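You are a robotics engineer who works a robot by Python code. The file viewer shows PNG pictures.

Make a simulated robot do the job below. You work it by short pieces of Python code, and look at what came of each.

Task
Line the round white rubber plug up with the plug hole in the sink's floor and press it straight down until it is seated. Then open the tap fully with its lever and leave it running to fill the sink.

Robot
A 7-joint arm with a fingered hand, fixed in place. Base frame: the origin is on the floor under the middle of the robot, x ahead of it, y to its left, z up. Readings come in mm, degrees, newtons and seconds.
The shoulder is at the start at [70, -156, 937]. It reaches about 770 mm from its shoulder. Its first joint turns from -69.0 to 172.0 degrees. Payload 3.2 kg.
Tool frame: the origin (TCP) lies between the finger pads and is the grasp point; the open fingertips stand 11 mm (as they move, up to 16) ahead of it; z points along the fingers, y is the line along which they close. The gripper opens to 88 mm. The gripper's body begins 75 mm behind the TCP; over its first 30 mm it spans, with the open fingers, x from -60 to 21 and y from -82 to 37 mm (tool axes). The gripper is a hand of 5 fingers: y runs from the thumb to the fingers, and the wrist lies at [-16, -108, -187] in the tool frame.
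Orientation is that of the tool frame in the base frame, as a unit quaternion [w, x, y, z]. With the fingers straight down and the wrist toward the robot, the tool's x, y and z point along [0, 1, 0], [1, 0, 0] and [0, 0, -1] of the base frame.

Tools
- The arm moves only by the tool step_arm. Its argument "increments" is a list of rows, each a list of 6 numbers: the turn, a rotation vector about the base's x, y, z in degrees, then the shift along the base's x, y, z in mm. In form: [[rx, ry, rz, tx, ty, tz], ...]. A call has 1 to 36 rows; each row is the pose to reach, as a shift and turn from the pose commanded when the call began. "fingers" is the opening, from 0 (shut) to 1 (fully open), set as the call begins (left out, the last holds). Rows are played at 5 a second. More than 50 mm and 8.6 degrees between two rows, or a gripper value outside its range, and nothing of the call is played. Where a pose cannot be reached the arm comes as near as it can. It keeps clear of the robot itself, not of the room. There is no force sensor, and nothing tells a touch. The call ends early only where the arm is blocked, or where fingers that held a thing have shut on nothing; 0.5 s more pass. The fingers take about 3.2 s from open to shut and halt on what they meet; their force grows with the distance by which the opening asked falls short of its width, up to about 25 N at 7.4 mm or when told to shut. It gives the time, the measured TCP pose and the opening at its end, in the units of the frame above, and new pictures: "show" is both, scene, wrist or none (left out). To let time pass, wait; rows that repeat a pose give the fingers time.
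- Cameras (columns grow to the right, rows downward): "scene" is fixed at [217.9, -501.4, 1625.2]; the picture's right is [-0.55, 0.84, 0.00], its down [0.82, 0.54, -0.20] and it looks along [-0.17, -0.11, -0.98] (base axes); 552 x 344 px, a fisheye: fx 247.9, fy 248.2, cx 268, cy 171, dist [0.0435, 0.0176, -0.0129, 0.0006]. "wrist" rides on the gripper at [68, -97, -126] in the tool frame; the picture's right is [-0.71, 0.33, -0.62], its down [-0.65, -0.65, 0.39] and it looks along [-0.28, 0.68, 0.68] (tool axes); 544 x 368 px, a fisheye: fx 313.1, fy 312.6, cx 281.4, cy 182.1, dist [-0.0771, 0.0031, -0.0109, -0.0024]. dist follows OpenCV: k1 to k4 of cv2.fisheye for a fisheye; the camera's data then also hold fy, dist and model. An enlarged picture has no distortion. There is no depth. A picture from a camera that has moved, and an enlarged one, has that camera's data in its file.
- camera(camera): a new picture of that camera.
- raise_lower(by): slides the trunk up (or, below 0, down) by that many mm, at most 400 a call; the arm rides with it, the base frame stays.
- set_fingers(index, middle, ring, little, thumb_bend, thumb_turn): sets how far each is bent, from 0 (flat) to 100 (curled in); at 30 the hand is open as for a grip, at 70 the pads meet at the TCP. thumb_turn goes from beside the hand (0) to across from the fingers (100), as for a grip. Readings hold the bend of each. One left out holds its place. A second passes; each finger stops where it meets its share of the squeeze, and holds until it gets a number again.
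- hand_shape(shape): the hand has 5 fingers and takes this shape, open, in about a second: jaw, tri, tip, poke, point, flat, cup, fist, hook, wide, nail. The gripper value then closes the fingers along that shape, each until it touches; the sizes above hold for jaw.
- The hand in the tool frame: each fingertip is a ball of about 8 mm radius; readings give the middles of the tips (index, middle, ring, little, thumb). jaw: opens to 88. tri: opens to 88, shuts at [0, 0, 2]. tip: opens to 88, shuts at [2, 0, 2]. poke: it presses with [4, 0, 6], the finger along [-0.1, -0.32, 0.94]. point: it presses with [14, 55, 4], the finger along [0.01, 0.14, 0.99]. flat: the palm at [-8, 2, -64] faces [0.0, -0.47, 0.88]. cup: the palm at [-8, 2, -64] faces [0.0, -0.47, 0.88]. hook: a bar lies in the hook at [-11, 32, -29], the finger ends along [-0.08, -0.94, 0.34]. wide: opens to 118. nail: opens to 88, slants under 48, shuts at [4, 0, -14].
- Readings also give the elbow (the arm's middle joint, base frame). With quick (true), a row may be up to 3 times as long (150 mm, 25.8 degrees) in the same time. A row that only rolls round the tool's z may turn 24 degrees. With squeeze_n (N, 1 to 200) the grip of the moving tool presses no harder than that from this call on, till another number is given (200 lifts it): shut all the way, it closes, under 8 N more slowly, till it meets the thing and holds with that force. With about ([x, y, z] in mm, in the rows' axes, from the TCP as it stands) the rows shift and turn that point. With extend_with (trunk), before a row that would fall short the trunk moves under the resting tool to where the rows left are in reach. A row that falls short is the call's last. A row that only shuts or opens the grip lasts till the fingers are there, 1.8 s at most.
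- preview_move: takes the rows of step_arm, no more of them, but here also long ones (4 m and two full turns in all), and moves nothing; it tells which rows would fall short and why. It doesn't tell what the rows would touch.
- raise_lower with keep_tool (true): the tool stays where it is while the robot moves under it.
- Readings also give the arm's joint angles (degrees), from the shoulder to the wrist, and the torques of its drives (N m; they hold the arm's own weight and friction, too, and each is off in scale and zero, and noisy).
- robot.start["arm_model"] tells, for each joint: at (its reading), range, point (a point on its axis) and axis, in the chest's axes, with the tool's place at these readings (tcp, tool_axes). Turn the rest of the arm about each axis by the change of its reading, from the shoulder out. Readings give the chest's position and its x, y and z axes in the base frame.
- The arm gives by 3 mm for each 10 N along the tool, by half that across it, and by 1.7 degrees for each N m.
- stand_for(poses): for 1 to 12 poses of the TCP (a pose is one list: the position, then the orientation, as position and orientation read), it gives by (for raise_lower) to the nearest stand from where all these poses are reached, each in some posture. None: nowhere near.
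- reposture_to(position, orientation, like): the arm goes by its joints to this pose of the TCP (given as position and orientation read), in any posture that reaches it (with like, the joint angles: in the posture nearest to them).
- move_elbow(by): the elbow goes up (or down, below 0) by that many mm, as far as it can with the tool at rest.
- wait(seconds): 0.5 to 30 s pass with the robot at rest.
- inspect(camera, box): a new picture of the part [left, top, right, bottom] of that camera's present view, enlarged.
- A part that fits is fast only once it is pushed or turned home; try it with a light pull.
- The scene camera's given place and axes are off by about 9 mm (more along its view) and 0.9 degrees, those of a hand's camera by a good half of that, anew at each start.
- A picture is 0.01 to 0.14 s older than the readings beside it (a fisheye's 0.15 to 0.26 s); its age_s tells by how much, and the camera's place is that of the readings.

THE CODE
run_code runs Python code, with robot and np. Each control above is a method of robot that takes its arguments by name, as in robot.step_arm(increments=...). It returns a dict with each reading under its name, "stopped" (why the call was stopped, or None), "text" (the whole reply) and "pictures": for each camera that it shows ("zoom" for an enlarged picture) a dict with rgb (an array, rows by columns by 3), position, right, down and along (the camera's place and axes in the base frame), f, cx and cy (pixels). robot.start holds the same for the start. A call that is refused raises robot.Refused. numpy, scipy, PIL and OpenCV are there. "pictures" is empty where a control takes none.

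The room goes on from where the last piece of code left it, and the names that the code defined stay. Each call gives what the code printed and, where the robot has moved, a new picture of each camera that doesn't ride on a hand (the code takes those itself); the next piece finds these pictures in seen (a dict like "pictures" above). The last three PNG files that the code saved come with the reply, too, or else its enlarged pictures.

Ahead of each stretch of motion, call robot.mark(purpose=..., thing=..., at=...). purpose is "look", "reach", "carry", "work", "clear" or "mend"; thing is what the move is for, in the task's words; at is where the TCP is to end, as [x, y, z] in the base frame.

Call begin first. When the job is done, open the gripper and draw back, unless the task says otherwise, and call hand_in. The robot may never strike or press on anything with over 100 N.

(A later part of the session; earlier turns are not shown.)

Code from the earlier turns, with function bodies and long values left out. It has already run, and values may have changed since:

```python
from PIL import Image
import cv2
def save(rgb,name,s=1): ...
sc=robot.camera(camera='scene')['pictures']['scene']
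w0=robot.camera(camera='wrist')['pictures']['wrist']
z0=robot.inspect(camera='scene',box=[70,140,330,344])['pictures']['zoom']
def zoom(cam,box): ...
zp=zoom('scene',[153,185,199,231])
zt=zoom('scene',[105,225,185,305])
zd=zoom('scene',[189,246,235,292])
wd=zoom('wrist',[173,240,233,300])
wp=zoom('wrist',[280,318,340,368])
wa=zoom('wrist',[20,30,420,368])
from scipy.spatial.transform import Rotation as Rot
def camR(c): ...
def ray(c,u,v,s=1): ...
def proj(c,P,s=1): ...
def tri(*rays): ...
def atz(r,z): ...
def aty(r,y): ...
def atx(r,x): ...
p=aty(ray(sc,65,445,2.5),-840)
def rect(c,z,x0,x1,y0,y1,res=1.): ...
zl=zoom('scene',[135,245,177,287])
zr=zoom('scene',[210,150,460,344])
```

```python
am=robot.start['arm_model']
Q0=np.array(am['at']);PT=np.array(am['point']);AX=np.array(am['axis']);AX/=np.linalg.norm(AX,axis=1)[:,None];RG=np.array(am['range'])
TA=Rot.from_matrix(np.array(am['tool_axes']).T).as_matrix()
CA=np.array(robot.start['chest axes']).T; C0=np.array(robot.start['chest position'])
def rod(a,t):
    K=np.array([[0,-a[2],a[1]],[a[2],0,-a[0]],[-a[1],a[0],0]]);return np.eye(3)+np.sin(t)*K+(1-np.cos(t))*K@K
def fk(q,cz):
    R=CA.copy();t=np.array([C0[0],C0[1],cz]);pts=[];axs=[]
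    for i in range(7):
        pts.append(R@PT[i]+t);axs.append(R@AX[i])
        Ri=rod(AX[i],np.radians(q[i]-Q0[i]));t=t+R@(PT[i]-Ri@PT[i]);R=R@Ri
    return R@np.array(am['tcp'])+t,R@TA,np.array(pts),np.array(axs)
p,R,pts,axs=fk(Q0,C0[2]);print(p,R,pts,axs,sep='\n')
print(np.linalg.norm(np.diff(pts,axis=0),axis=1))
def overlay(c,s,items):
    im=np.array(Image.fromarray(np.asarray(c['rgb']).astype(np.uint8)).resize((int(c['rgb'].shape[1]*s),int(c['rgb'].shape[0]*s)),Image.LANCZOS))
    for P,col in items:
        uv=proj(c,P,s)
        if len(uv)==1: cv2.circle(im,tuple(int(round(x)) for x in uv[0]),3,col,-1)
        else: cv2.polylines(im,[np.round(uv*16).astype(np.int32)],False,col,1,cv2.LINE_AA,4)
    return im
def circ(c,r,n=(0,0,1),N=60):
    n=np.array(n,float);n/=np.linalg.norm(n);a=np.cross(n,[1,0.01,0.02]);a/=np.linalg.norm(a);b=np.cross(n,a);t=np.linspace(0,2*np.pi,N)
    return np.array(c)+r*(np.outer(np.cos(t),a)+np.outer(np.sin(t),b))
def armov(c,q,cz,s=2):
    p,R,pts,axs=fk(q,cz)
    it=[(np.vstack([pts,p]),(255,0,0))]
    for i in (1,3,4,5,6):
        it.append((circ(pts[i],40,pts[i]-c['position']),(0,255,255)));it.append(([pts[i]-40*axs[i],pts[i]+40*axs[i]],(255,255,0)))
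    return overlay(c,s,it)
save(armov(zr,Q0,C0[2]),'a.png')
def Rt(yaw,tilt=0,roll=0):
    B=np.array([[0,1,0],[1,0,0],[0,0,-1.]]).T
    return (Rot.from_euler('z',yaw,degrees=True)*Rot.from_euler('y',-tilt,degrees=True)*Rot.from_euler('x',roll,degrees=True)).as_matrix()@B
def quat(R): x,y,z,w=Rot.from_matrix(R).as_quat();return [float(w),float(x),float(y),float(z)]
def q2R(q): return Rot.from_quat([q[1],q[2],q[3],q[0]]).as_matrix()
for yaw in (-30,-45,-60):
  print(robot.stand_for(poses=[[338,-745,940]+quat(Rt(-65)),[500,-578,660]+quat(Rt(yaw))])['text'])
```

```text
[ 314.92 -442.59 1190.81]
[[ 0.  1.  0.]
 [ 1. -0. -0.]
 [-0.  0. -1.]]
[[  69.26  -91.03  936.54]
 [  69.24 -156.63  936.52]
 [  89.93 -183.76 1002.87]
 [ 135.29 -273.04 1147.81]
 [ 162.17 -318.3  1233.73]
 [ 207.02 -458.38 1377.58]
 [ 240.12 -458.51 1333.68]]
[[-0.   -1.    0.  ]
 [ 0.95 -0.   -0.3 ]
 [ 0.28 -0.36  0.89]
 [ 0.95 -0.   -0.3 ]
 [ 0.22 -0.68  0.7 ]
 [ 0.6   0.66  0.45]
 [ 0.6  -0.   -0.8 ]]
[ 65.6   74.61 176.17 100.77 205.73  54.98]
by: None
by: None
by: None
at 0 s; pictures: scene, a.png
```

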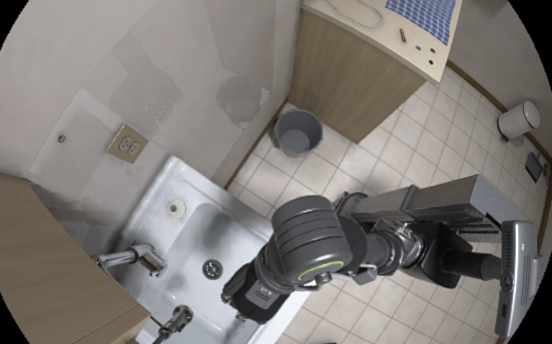

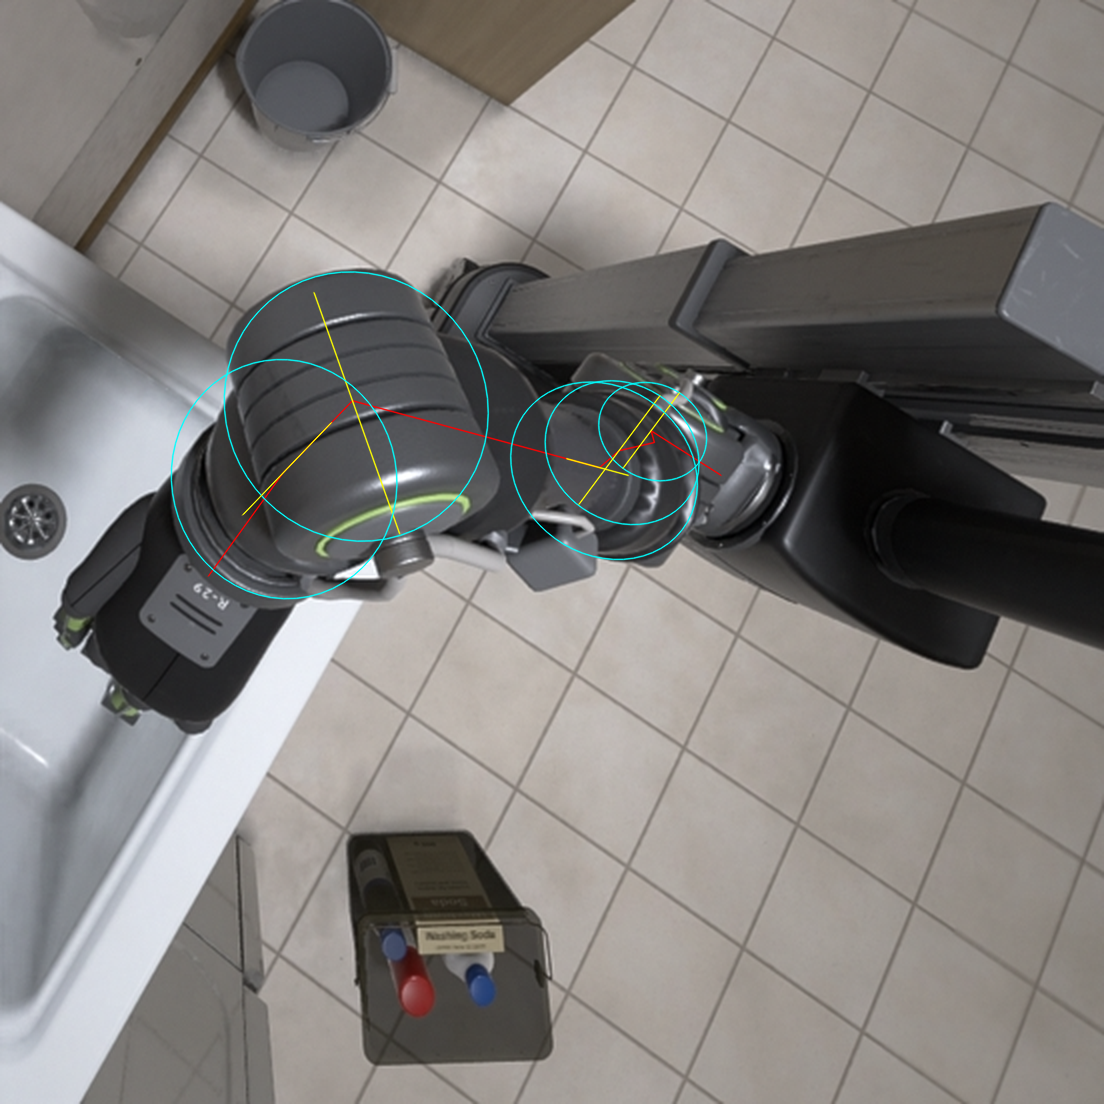

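```python
for tilt in (0,5,10,15):
    a=[338,-745,940]+quat(Rt(-60,tilt)); b=[500,-578,660]+quat(Rt(-38,tilt)); a2=[338,-745,1000]+quat(Rt(-60,tilt))
    print(tilt,[robot.stand_for(poses=x)['text'] for x in ([a],[a2],[b],[a,b])])
from scipy.optimize import least_squares
def ik(P,R,cz,q0,w=0.02,elbow=None):
    def f(q):
        p,Rq,pts,_=fk(q,cz)
        r=[p-P,200*Rot.from_matrix(Rq@R.T).as_rotvec(),w*(q-q0)]
        if elbow is not None: r.append(0.02*(pts[3]-elbow))
        return np.concatenate(r)
    s=least_squares(f,np.clip(q0,RG[:,0]+.01,RG[:,1]-.01),bounds=(RG[:,0],RG[:,1]))
    return s.x,np.linalg.norm(s.fun[:6])
# obstacle cloud
def box(x0,x1,y0,y1,z0,z1,st=8):
    g=np.stack(np.meshgrid(*[np.linspace(a,b,max(1,int((b-a)/st)+1)) for a,b in((x0,x1),(y0,y1),(z0,z1))]),-1).reshape(-1,3);return g
from scipy.spatial import cKDTree
rim=np.vstack([box(212,262,-836,-290,925,925),box(212,775,-350,-290,925,925),box(265,265,-690,-350,640,915),box(265,730,-353,-353,640,915)])
T_rim=cKDTree(rim)
def skel(q,cz):
    p,R,pts,_=fk(q,cz)
    return np.vstack([np.linspace(pts[i],pts[i+1],12) for i in range(1,6)]+[np.linspace(pts[6],p+R@[-16,-20,-75],8)])
for tilt in (0,10):
  for cz in (980,1010,1040,1070,1090):
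    best=None
    for q0 in ([90,45,-90,40,0,20,0],[90,45,90,40,0,20,0],[90,45,140,40,0,20,0],[90,45,-140,40,0,20,0],[90,45,-140,40,-120,20,120]):
        q,e=ik(np.array([500,-578,665]),Rt(-38,tilt),cz,np.array(q0,float),w=0.002,elbow=np.array([250,-330,1200]))
        d=T_rim.query(skel(q,cz))[0].min()
        print(tilt,cz,q,round(e,1),fk(q,cz)[2][3],round(d))
```

```text
0 ['by: None', 'by: None', 'by: -100.0', 'by: None']
5 ['by: None', 'by: None', 'by: -100.0', 'by: None']
10 ['by: 100.0', 'by: 200.0', 'by: -100.0', 'by: 100.0']
15 ['by: 100.0', 'by: 200.0', 'by: -100.0', 'by: 0.0']
0 980 [112.46  43.52 -19.33  55.6   30.54 -15.67 -34.61] 0.1 [ 239.89 -334.57 1022.2 ] 67
0 980 [112.49  43.59 -19.22  55.6   30.21 -15.64 -34.41] 0.1 [ 239.69 -334.75 1022.22] 67
0 980 [112.5   43.61 -19.19  55.6   30.12 -15.63 -34.35] 0.1 [ 239.64 -334.8  1022.22] 67
0 980 [ 112.29   43.16  -19.83   55.62 -147.87   15.83  144.44] 0.1 [ 240.87 -333.64 1022.14] 68
0 980 [ 112.4    43.39  -19.5    55.62 -148.92   15.72  145.07] 0.1 [ 240.25 -334.22 1022.19] 67
0 1010 [104.45  44.93 -13.85  50.7   32.51 -14.77 -36.34] 0.1 [ 241.73 -336.98 1026.6 ] 70
0 1010 [104.48  45.02 -13.7   50.7   32.09 -14.73 -36.09] 0.1 [ 241.51 -337.19 1026.62] 70
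0 1010 [104.48  45.04 -13.66  50.7   31.97 -14.72 -36.02] 0.1 [ 241.44 -337.25 1026.62] 69
0 1010 [ 104.31   44.53  -14.5    50.72 -145.67   14.95  142.6 ] 0.1 [ 242.75 -336.   1026.52] 70
0 1010 [ 104.4    44.78  -14.07   50.72 -146.86   14.83  143.3 ] 0.1 [ 242.12 -336.61 1026.59] 70
0 1040 [ 94.84  45.86  -7.19  43.97  32.76 -14.67 -36.22] 0.1 [ 241.44 -337.5  1026.93] 70
0 1040 [ 94.86  45.97  -6.95  43.97  32.2  -14.62 -35.91] 0.1 [ 241.18 -337.75 1026.96] 70
0 1040 [ 94.86  46.    -6.89  43.97  32.05 -14.61 -35.82] 0.1 [ 241.11 -337.82 1026.96] 69
0 1040 [  94.77   45.43   -8.06   43.99 -145.19   14.86  142.66] 0.1 [ 242.46 -336.52 1026.86] 70
0 1040 [  94.82   45.7    -7.5    43.99 -146.51   14.73  143.38] 0.1 [ 241.84 -337.12 1026.92] 70
0 1070 [ 82.65  45.94   1.24  33.96  30.12 -15.93 -32.97] 0.2 [ 237.43 -334.85 1020.3 ] 65
0 1070 [ 82.64  46.09   1.7   33.96  29.27 -15.87 -32.56] 0.2 [ 237.11 -335.16 1020.32] 65
0 1070 [ 82.64  46.13   1.83  33.96  29.03 -15.85 -32.45] 0.2 [ 237.02 -335.25 1020.33] 65
0 1070 [  82.67   45.5    -0.02   33.99 -147.57   16.11  145.96] 0.2 [ 238.34 -333.97 1020.23] 66
0 1070 [  82.66   45.77    0.78   33.99 -149.05   15.99  146.65] 0.2 [ 237.78 -334.51 1020.29] 66
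0 1090 [  70.88   44.44    7.19   22.2  -151.59   19.05  151.48] 0.5 [ 230.04 -328.19 1005.07] 56
0 1090 [ 70.71  45.07  10.22  22.15  24.11 -18.83 -27.08] 0.5 [ 229.05 -329.12 1005.1 ] 55
0 1090 [ 70.7   45.14  10.55  22.15  23.64 -18.81 -26.92] 0.5 [ 228.95 -329.22 1005.11] 55
0 1090 [  70.89   44.38    6.89   22.2  -151.16   19.07  151.34] 0.5 [ 230.13 -328.1  1005.06] 56
0 1090 [  70.83   44.67    8.29   22.2  -153.17   18.96  152.01] 0.5 [ 229.7  -328.53 1005.11] 56
10 980 [116.5   42.58 -22.5   67.12 -61.85  10.33  57.95] 0.1 [ 237.96 -332.78 1035.46] 56
10 980 [ 122.05   55.72   -8.5    67.12 -164.     -3.56  140.06] 0.1 [ 199.61 -364.36 1029.21] 34
10 980 [ 122.05   55.72   -8.5    67.12 -164.     -3.56  140.06] 0.1 [ 199.61 -364.36 1029.21] 34
10 980 [116.49  42.57 -22.52  67.12 -61.86  10.35  57.98] 0.1 [ 238.01 -332.74 1035.46] 56
10 980 [116.43  42.46 -22.63  67.12 -61.95  10.43  58.24] 0.1 [ 238.31 -332.45 1035.43] 57
10 1010 [108.72  44.27 -17.24  62.45 -55.81  10.9   52.16] 0.1 [ 240.8  -336.12 1040.16] 59
10 1010 [108.75  44.33 -17.16  62.45 -55.75  10.86  51.99] 0.1 [ 240.62 -336.29 1040.17] 59
10 1010 [ 111.84   58.81    1.99   62.44 -164.     -4.67  136.75] 0.1 [ 199.79 -368.78 1032.43] 35
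10 1010 [108.72  44.24 -17.27  62.45 -55.83  10.92  52.21] 0.1 [ 240.86 -336.07 1040.15] 59
10 1010 [108.66  44.12 -17.42  62.45 -55.95  11.01  52.54] 0.1 [ 241.19 -335.75 1040.12] 59
10 1040 [ 99.77  45.48 -11.07  56.49 -53.2   11.14  49.9 ] 0.1 [ 241.75 -337.68 1042.05] 60
10 1040 [ 99.79  45.57 -10.94  56.49 -53.13  11.08  49.67] 0.1 [ 241.53 -337.9  1042.07] 60
10 1040 [ 99.8   45.59 -10.9   56.49 -53.11  11.06  49.61] 0.1 [ 241.46 -337.96 1042.08] 60
10 1040 [ 99.76  45.46 -11.11  56.49 -53.22  11.15  49.97] 0.1 [ 241.82 -337.62 1042.04] 60
10 1040 [ 99.72  45.33 -11.3   56.48 -53.33  11.24  50.32] 0.1 [ 242.16 -337.3  1042.01] 60
10 1070 [ 89.32  46.03  -3.81  48.71 -54.57  10.8   51.77] 0.1 [ 240.02 -336.85 1040.26] 59
10 1070 [ 89.33  46.15  -3.59  48.71 -54.51  10.72  51.47] 0.1 [ 239.74 -337.12 1040.29] 59
10 1070 [ 89.33  46.18  -3.53  48.71 -54.5   10.7   51.39] 0.1 [ 239.67 -337.19 1040.29] 59
10 1070 [ 89.32  46.    -3.87  48.71 -54.58  10.82  51.84] 0.1 [ 240.1  -336.78 1040.25] 59
10 1070 [ 89.3   45.88  -4.09  48.71 -54.64  10.9   52.16] 0.1 [ 240.38 -336.5  1040.22] 59
10 1090 [ 81.17  45.84   1.82  41.9  -59.25  10.14  56.9 ] 0.1 [ 236.59 -334.35 1035.9 ] 56
10 1090 [ 81.16  45.98   2.16  41.9  -59.25  10.04  56.57] 0.1 [ 236.27 -334.66 1035.94] 56
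10 1090 [ 81.16  46.01   2.25  41.9  -59.26  10.02  56.47] 0.1 [ 236.19 -334.74 1035.95] 56
10 1090 [ 81.17  45.8    1.73  41.9  -59.25  10.17  57.  ] 0.1 [ 236.68 -334.26 1035.89] 56
10 1090 [ 81.17  45.71   1.52  41.9  -59.25  10.23  57.22] 0.1 [ 236.88 -334.07 1035.87] 56
at 0 s; pictures: scene
```

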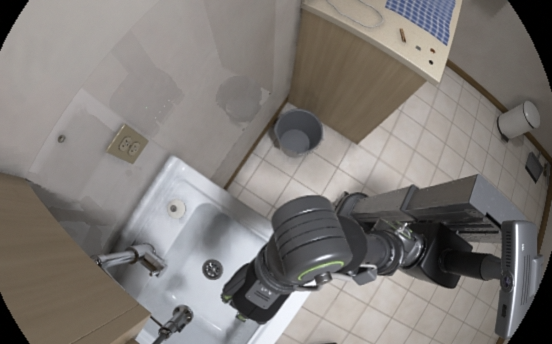

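```python
wp2=zoom('wrist',[292,340,332,368]);print(wp2['f'],wp2['cx'],wp2['cy'])
wp3=zoom('wrist',[272,358,352,368]);print(wp3['f'],wp3['cx'],wp3['cy'])
save(wp2['rgb'],'a.png',2);save(wp3['rgb'],'b.png',2)
zp2=zoom('scene',[163,196,189,222]);save(zp2['rgb'],'c.png',2);print(zp2['f'])
```

```text
2029.3 36.5 -1027.0
1757.0 61.8 -936.0
2059.2
at 0 s; pictures: a.png, b.png, c.png
```

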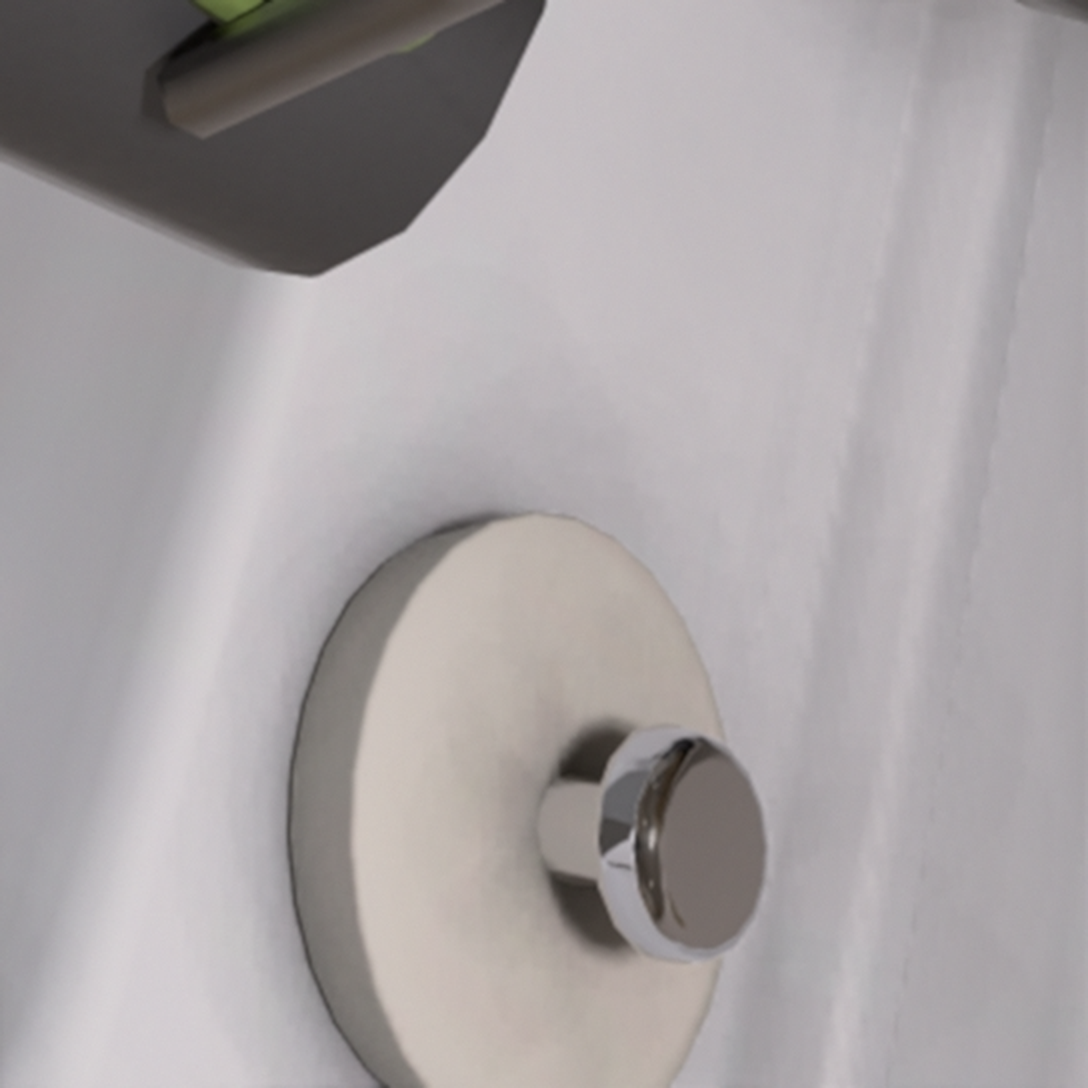

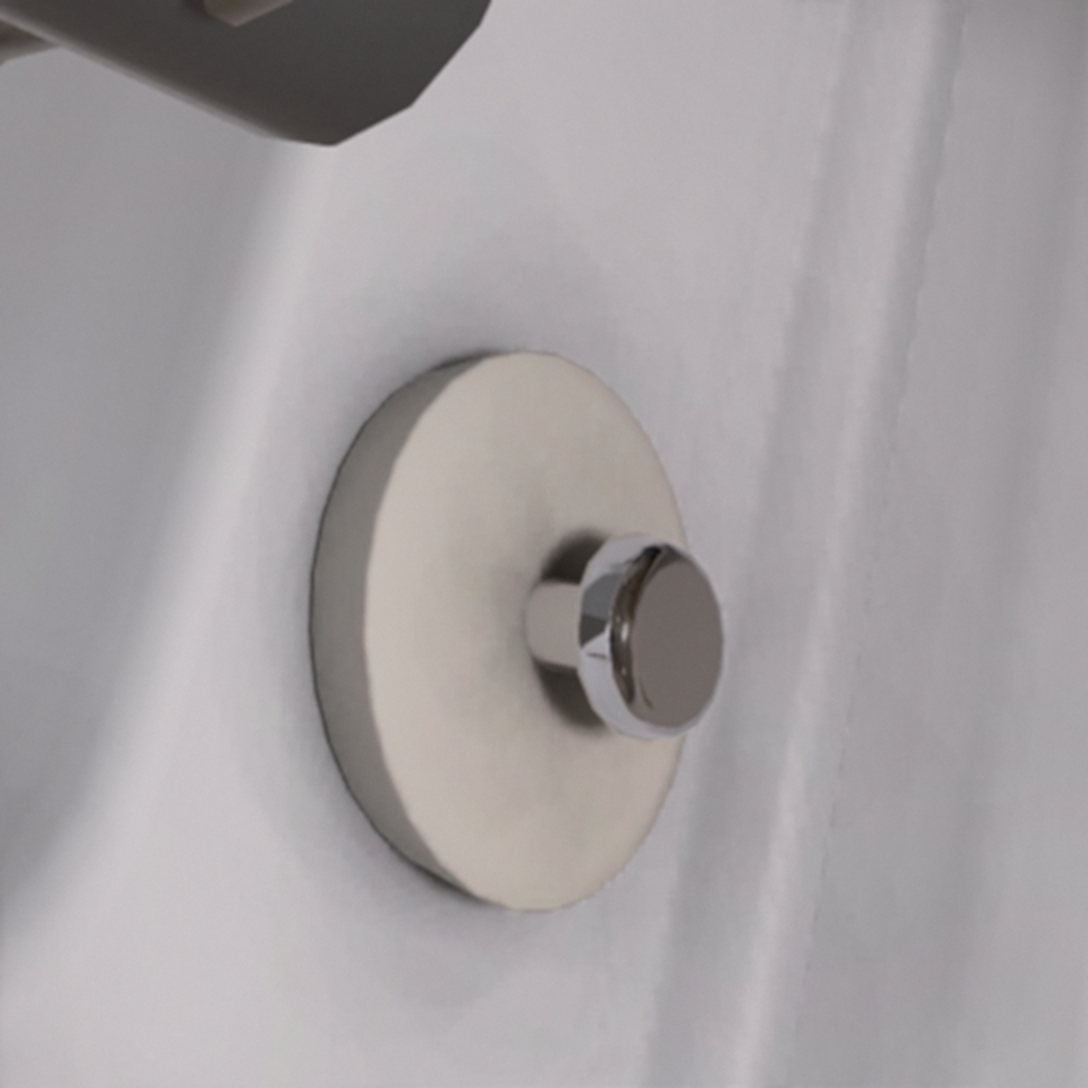

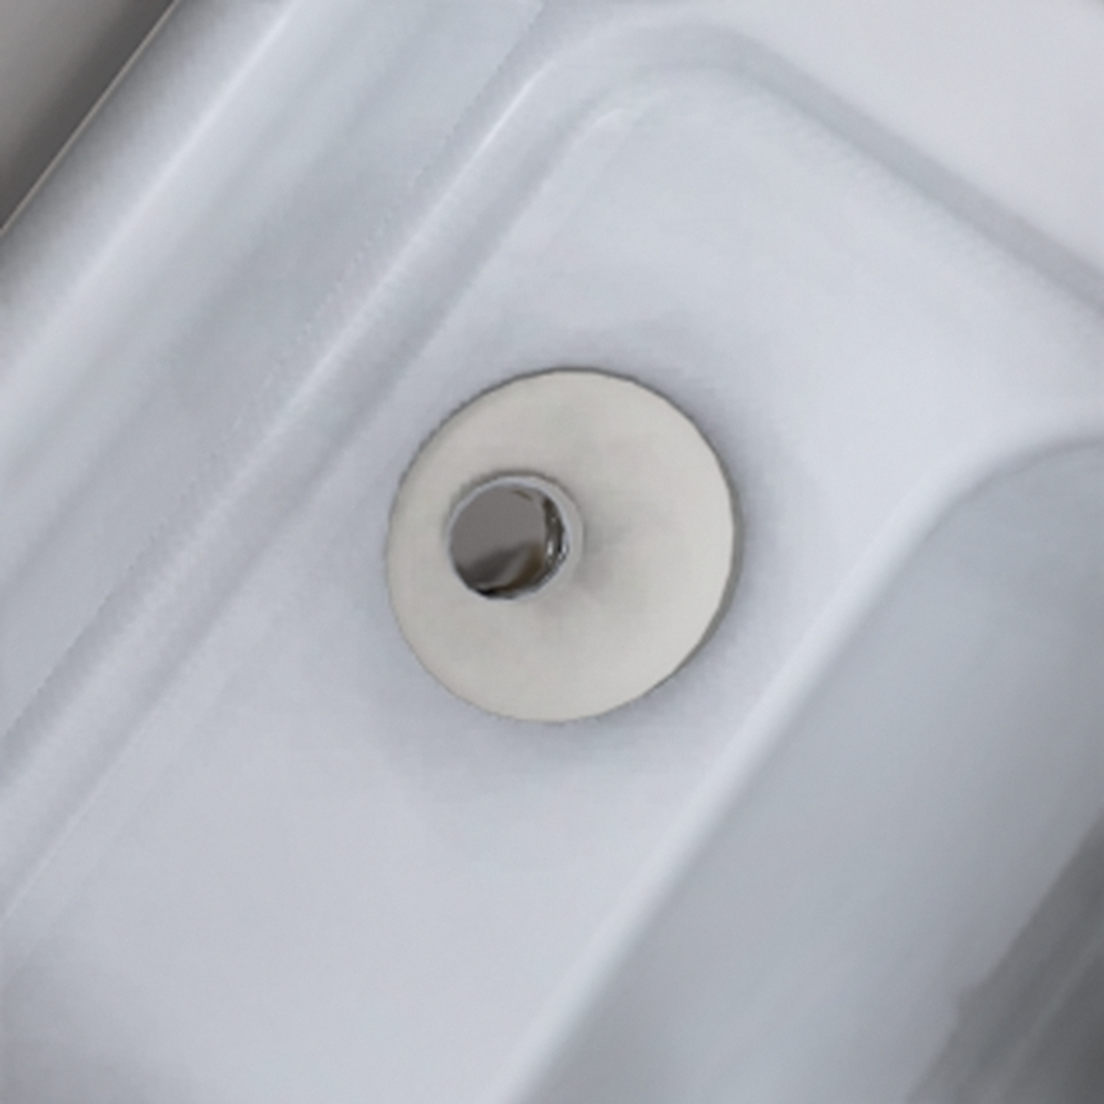

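```python
def fitcirc(c,pix,z,s=2):
    P=np.array([atz(ray(c,u,v,s),z) for u,v in pix])[:,:2]
    r=least_squares(lambda x:np.linalg.norm(P-x[:2],axis=1)-x[2],[*P.mean(0),20]);return r.x,r.fun.std()
top_w=[(527,350),(440,385),(392,460),(365,600),(376,745),(410,840),(470,897),(535,911),(610,882),(665,795),(680,510),(640,415),(585,365)]
top_s=[(586,377),(500,393),(435,455),(401,560),(430,665),(490,714),(560,729),(660,698),(725,625),(749,540),(725,450),(665,395)]
print(tri(ray(wp3,529,630,2),ray(zp,575,553,2)))
for z in (915,920,925,930): print(z,fitcirc(wp3,top_w,z),fitcirc(zp,top_s,z))
dr_w=[(581,269),(470,300),(385,385),(355,510),(400,665),(480,742),(581,769),(700,730),(780,640),(806,520),(770,380),(690,298)]
di_w=[(585,320),(414,510),(590,713),(762,520),(470,372),(712,378),(712,655),(462,655)]
for z in (640,655): print(fitcirc(wd,dr_w,z),fitcirc(wd,di_w,z))
x,_=fitcirc(wp3,top_w,922)
def plugov(c,ctr,n=(0,0,1),dims=((0,28),(-11,25),(0,4.5),(16,10),(21,10),(23,8))):
    n=np.array(n,float)
    return [(circ(np.array(ctr)+h*n,r,n),(255,0,0)) for h,r in dims]
save(overlay(wp3,2,plugov(wp3,[x[0],x[1],922])),'a.png')
```

```text
(array([ 337.34, -745.36,  920.09]), array([3.64, 3.64]))
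915 (array([ 336.42, -750.96,   30.21]), np.float64(0.39342282652626526)) (array([ 341.6 , -747.08,   29.77]), np.float64(0.28173370248721996))
920 (array([ 334.96, -746.29,   29.84]), np.float64(0.3885258533307403)) (array([ 340.72, -745.35,   29.56]), np.float64(0.279750221056015))
925 (array([ 333.5 , -741.62,   29.46]), np.float64(0.38362888013527696)) (array([ 339.85, -743.62,   29.35]), np.float64(0.27776673962483733))
930 (array([ 332.04, -736.94,   29.08]), np.float64(0.37873190693975534)) (array([ 338.98, -741.89,   29.14]), np.float64(0.27578325819363897))
(array([ 501.05, -578.85,   42.31]), np.float64(0.23036644169114803)) (array([ 501.24, -579.57,   32.97]), np.float64(0.30950012858338277))
(array([ 494.81, -574.34,   41.37]), np.float64(0.22526004797849594)) (array([ 494.99, -575.04,   32.24]), np.float64(0.30263962625036983))
at 0 s; pictures: a.png
```

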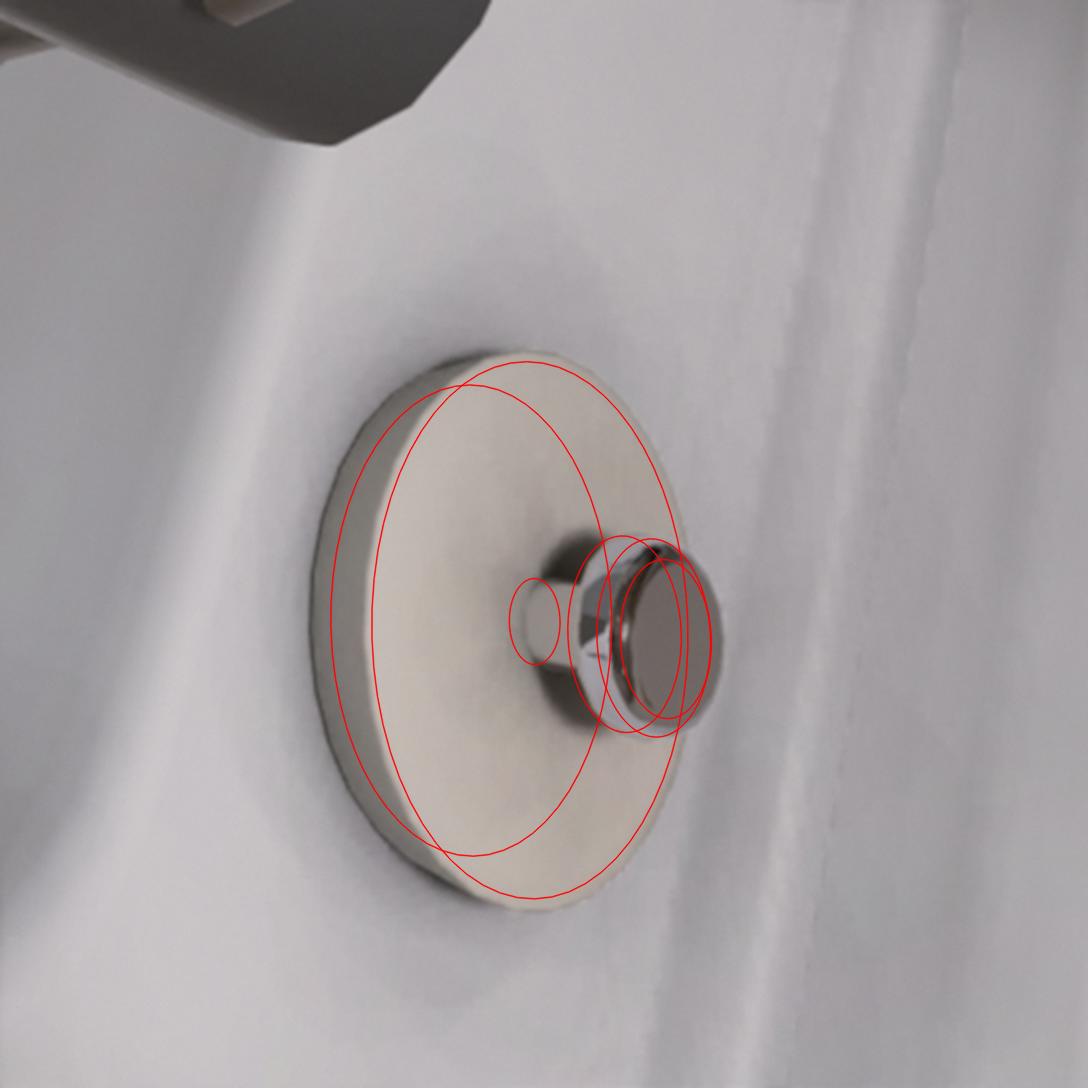

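```python
from scipy.spatial.transform import Slerp
from scipy.interpolate import PchipInterpolator, CubicSpline
def rep(r):
    global last; last=r
    print({k:r[k] for k in ('stopped','time_s','position','orientation','width','bend','joint angles','joint torques','elbow','chest position') if k in r})
VIEWS={'v0':dict(P=np.array(robot.start['position']),R=q2R(robot.start['orientation']),c=w0)}
robot.mark(purpose='reach',thing='round white rubber plug',at=[338,-745,935])
r=robot.raise_lower(by=110,keep_tool=True);rep(r)
cmdP=np.array(r['position']);cmdR=q2R(r['orientation'])
def rows_of(poses): return [[*map(float,np.degrees(Rot.from_matrix(R@cmdR.T).as_rotvec())),*map(float,np.array(P)-cmdP)] for P,R in poses]
for tilt in (0,3,6,9):
    print(tilt,robot.preview_move(increments=rows_of([([325,-620,1090],Rt(-40,tilt)),([333,-735,990],Rt(-65,tilt)),([338,-745,935],Rt(-65,tilt))]))['text'])
```

```text
{'stopped': None, 'time_s': 2.2, 'position': [316.4, -443.3, 1190.5], 'orientation': [0.0, 0.708, 0.706, 0.001], 'width': 88.0, 'bend': [30.0, 30.0, 30.0, 30.0, 30.0, 98.0], 'joint angles': [156.8, -2.3, -90.6, 76.7, -118.7, 98.1, 103.3], 'joint torques': [5.22, -5.97, -2.97, -5.11, 0.72, -0.1, 0.07], 'elbow': [168.9, -171.2, 1277.8], 'chest position': [0.3, -1.1, 1047.7]}
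0 every row is in reach
fingertips at the last pose, as now bent (base frame): [[367.0, -786.0, 937.0], [350.0, -795.0, 933.0], [334.0, -802.0, 937.0], [316.0, -806.0, 956.0], [315.0, -696.0, 934.0]]
3 every row is in reach
fingertips at the last pose, as now bent (base frame): [[367.0, -785.0, 939.0], [350.0, -795.0, 935.0], [334.0, -802.0, 939.0], [315.0, -805.0, 958.0], [315.0, -696.0, 931.0]]
6 every row is in reach
fingertips at the last pose, as now bent (base frame): [[367.0, -785.0, 942.0], [350.0, -795.0, 938.0], [333.0, -802.0, 942.0], [315.0, -804.0, 961.0], [315.0, -697.0, 928.0]]
9 every row is in reach
fingertips at the last pose, as now bent (base frame): [[366.0, -785.0, 944.0], [350.0, -795.0, 941.0], [333.0, -801.0, 945.0], [314.0, -803.0, 963.0], [315.0, -697.0, 925.0]]
at 2 s; pictures: scene
```

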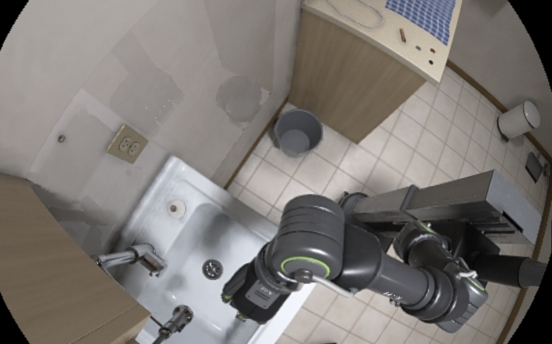

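```python
def path(wps,step=35,rstep=6,ease=True):
    Ps=np.array([cmdP]+[np.array(p,float) for p,_ in wps]);Rs=[cmdR]+[R for _,R in wps]
    rv=np.array([Rot.from_matrix(R@cmdR.T).as_rotvec() for R in Rs])
    d=np.maximum(np.linalg.norm(np.diff(Ps,axis=0),axis=1)/step,np.degrees(np.linalg.norm(np.diff(rv,axis=0),axis=1))/rstep)
    s=np.r_[0,np.cumsum(np.maximum(d,1e-3))];f=PchipInterpolator(s,np.c_[Ps,rv])
    n=int(np.ceil(s[-1]))+(1 if ease and s[-1]>2 else 0)
    w=np.ones(n)
    if ease and n>3: w[0]=w[-1]=.5
    t=np.cumsum(w)/w.sum()*s[-1]
    return [(x[:3],Rot.from_rotvec(x[3:]).as_matrix()@cmdR) for x in f(t)]
def go(poses,**kw):
    global cmdP,cmdR
    r=robot.step_arm(increments=rows_of(poses),**kw);rep(r)
    if r['stopped'] is None: cmdP,cmdR=np.array(poses[-1][0],float),poses[-1][1]
    else: print(r['text'])
    print('err',np.array(r['position'])-poses[-1][0],np.degrees(Rot.from_matrix(q2R(r['orientation'])@poses[-1][1].T).as_rotvec()))
    return r
r=robot.hand_shape(shape='tri');rep(r);print(r['fingertips'])
pl=path([([315,-630,1090],Rt(-42,2)),([335,-740,990],Rt(-62,3))])
q=np.array(last['joint angles'])
for P,R in pl:
    q,e=ik(P,R,1047.7,q);print(P,q,round(e,1),fk(q,1047.7)[2][[3,5]].ravel())
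print(robot.preview_move(increments=rows_of(pl))['text'])
```

```text
{'stopped': None, 'time_s': 3.1, 'position': [316.6, -443.3, 1191.0], 'orientation': [0.0, 0.708, 0.706, 0.001], 'width': 88.1, 'bend': [30.0, 30.0, 92.0, 93.0, 30.0, 98.0], 'joint angles': [156.8, -2.2, -90.7, 76.6, -118.7, 98.2, 103.4], 'joint torques': [5.98, -5.39, -2.83, -4.64, 0.64, -0.16, 0.01], 'elbow': [168.9, -171.2, 1277.8], 'chest position': [0.3, -1.2, 1047.6]}
[[9.8, 49.5, -0.8], [-10.1, 51.7, 3.6], [-28.2, -4.8, -43.9], [-41.5, -7.1, -47.8], [0.0, -52.4, 1.5]]
[ 316.14 -456.15 1186.11] [ 155.9    -0.95  -91.21   76.34 -118.15   96.1   104.94] 0.0 [ 170.29 -180.67 1275.45  206.85 -466.22 1372.48]
[ 315.71 -481.7  1176.04] [ 154.38    1.45  -92.37   75.82 -117.25   92.2   107.81] 0.0 [ 175.26 -191.06 1271.82  205.1  -479.66 1361.89]
[ 315.41 -507.08 1164.4 ] [ 152.7     3.95  -93.24   75.25 -116.24   88.24  110.67] 0.0 [ 180.58 -201.82 1267.28  204.78 -493.2  1349.72]
[ 315.21 -532.29 1151.36] [ 150.88    6.6   -93.82   74.51 -115.12   84.24  113.57] 0.0 [ 186.1  -213.13 1261.71  205.75 -507.   1336.18]
[ 315.09 -557.34 1137.11] [ 148.92    9.45  -94.11   73.48 -113.95   80.28  116.59] 0.0 [ 191.62 -225.16 1255.01  207.87 -521.16 1321.42]
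[ 315.02 -582.23 1121.82] [ 146.82   12.54  -94.14   72.02 -112.78   76.4   119.79] 0.0 [ 196.89 -238.03 1247.01  210.98 -535.78 1305.65]
[ 315.   -606.98 1105.69] [ 144.58   15.91  -93.94   70.02 -111.66   72.66  123.25] 0.0 [ 201.65 -251.82 1237.56  214.92 -550.92 1289.04]
[ 315.01 -631.59 1088.89] [ 142.17   19.62  -93.55   67.32 -110.66   69.13  127.07] 0.0 [ 205.59 -266.58 1226.46  219.57 -566.64 1271.78]
[ 316.59 -656.02 1070.33] [ 139.33   23.68  -92.81   63.8  -109.77   65.7   131.43] 0.0 [ 209.07 -282.23 1212.93  226.34 -582.9  1252.77]
[ 320.44 -680.24 1049.41] [ 135.88   28.19  -91.66   59.18 -109.06   62.38  136.53] 0.0 [ 211.81 -298.88 1196.22  235.8  -599.67 1231.41]
[ 325.8  -704.27 1026.63] [ 131.69   33.37  -90.26   52.95 -108.67   59.42  142.67] 0.0 [ 212.47 -316.9  1175.8   247.09 -616.97 1208.18]
[ 331.91 -728.13 1002.46] [ 126.59   39.7   -88.79   44.16 -108.77   57.15  150.39] 0.0 [ 208.59 -337.08 1150.75  259.33 -634.8  1183.56]
[ 335. -740.  990.] [ 123.56   43.68  -88.13   38.05 -109.06   56.45  155.24] 0.0 [ 203.22 -348.66 1135.82  265.55 -643.92 1170.89]
every row is in reach
fingertips at the last pose, as now bent (base frame): [[367.0, -778.0, 994.0], [350.0, -790.0, 990.0], [305.0, -746.0, 1033.0], [293.0, -750.0, 1038.0], [309.0, -692.0, 986.0]]
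at 3 s; pictures: scene
```

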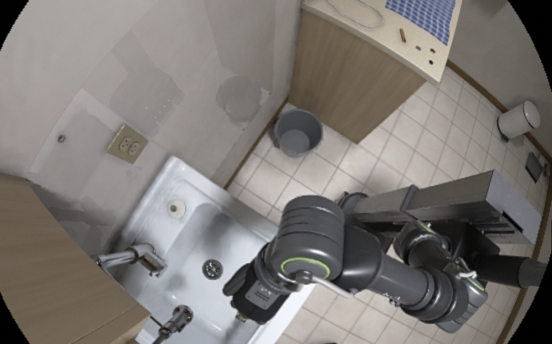

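```python
def snap(name,box=None):
    c=robot.camera(camera='wrist')['pictures']['wrist']
    VIEWS[name]=dict(P=np.array(last['position']),R=q2R(last['orientation']),c=c,r=last);return c
def zat(cam,c,P,half=30):
    u,v=proj(c,P)[0];H,W=c['rgb'].shape[:2]
    b=[int(round(max(0,min(W-8,u-half)))),int(round(max(0,min(H-8,v-half)))),int(round(min(W,max(8,u+half)))),int(round(min(H,max(8,v+half))))]
    return zoom(cam,b)
r=go(pl[:8],fingers=0.5)
w1=snap('v1')
w1a=zoom('wrist',[60,0,420,368])
w1t=zat('wrist',w1,[495,-690,1000],65)
w1p=zat('wrist',w1,[337,-745,925],45)
save(w1['rgb'],'a.png',2.5);save(w1t['rgb'],'b.png',2);save(w1p['rgb'],'c.png',2)
```

```text
{'stopped': None, 'time_s': 5.9, 'position': [315.3, -628.6, 1088.2], 'orientation': [0.014, 0.914, 0.406, 0.007], 'width': 42.4, 'bend': [51.0, 50.0, 96.0, 96.0, 50.0, 100.0], 'joint angles': [141.3, 19.0, -94.8, 68.1, -109.2, 70.3, 126.5], 'joint torques': [6.95, -8.29, -4.65, -4.26, 0.47, -0.37, 0.05], 'elbow': [206.9, -262.5, 1222.6], 'chest position': [0.4, -1.6, 1047.6]}
err [ 0.29  2.99 -0.69] [0.21 0.11 0.22]
at 6 s; pictures: scene, a.png, b.png, c.png
```

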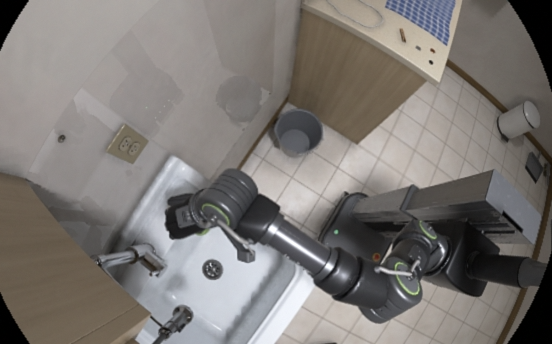

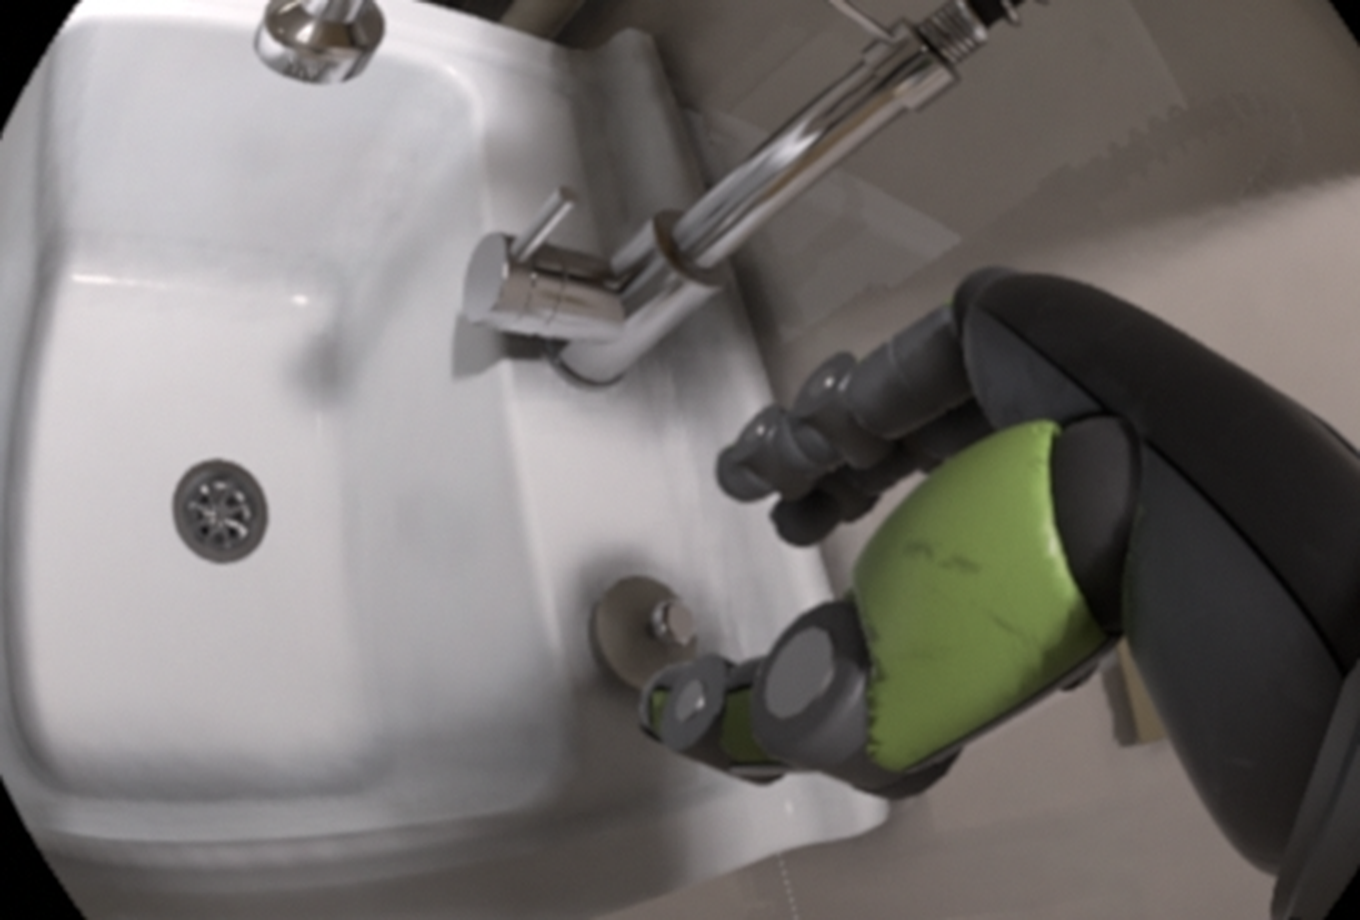

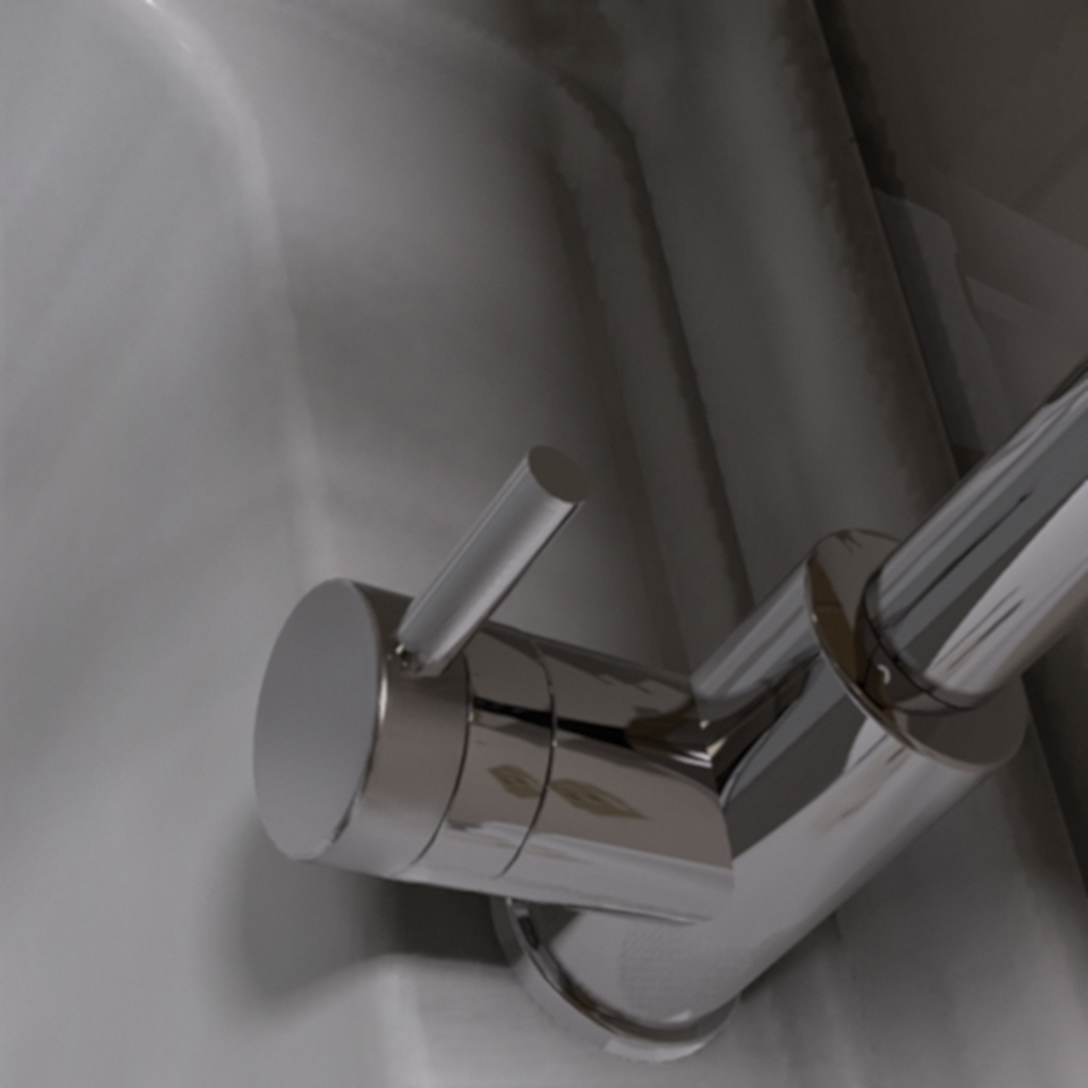

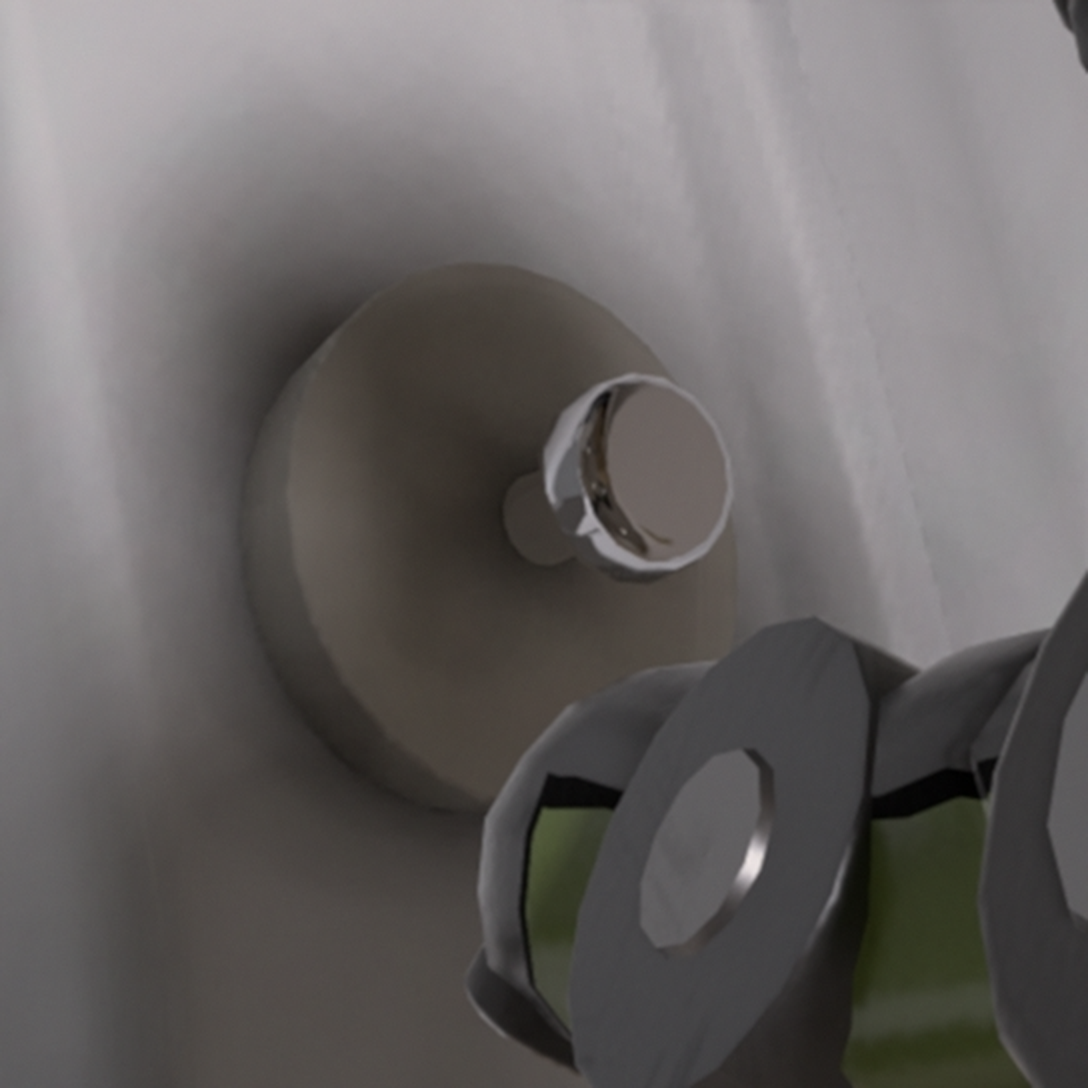

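```python
print(w1['position'],w1t['position'],w1p['position'])
for k,v in VIEWS.items(): print(k,v['R'].T@(v['c']['position']-v['P']),(v['R'].T@camR(v['c'])).T.ravel().round(4))
print(last['fingertips'])
w1d=zat('wrist',w1,[498,-576,645],30)
w1f=zoom('wrist',[270,140,360,230])
s1=zoom('scene',[150,140,430,344])
save(w1d['rgb'],'a.png',2)
v=VIEWS['v1']
tips=[v['P']+v['R']@np.array(t) for t in last['fingertips']]
save(overlay(w1f,2,[(circ(t,8,t-w1f['position']),(255,0,0)) for t in tips]),'b.png')
save(armov(s1,last['joint angles'],1047.6),'c.png')
```

```text
[ 285.1 -511.1 1212.7] [ 285.1 -511.1 1212.7] [ 285.1 -511.1 1212.7]
v0 [  67.63  -96.89 -126.4 ] [-0.71  0.33 -0.62 -0.65 -0.65  0.39 -0.28  0.68  0.68]
v1 [  67.12  -97.24 -127.51] [-0.71  0.33 -0.62 -0.65 -0.65  0.39 -0.28  0.68  0.68]
[[10.0, 28.2, 2.9], [-9.5, 29.8, 3.0], [-28.0, -3.6, -47.9], [-41.7, -7.5, -53.1], [-0.6, -31.2, 2.8]]
at 6 s; pictures: a.png, b.png, c.png
```

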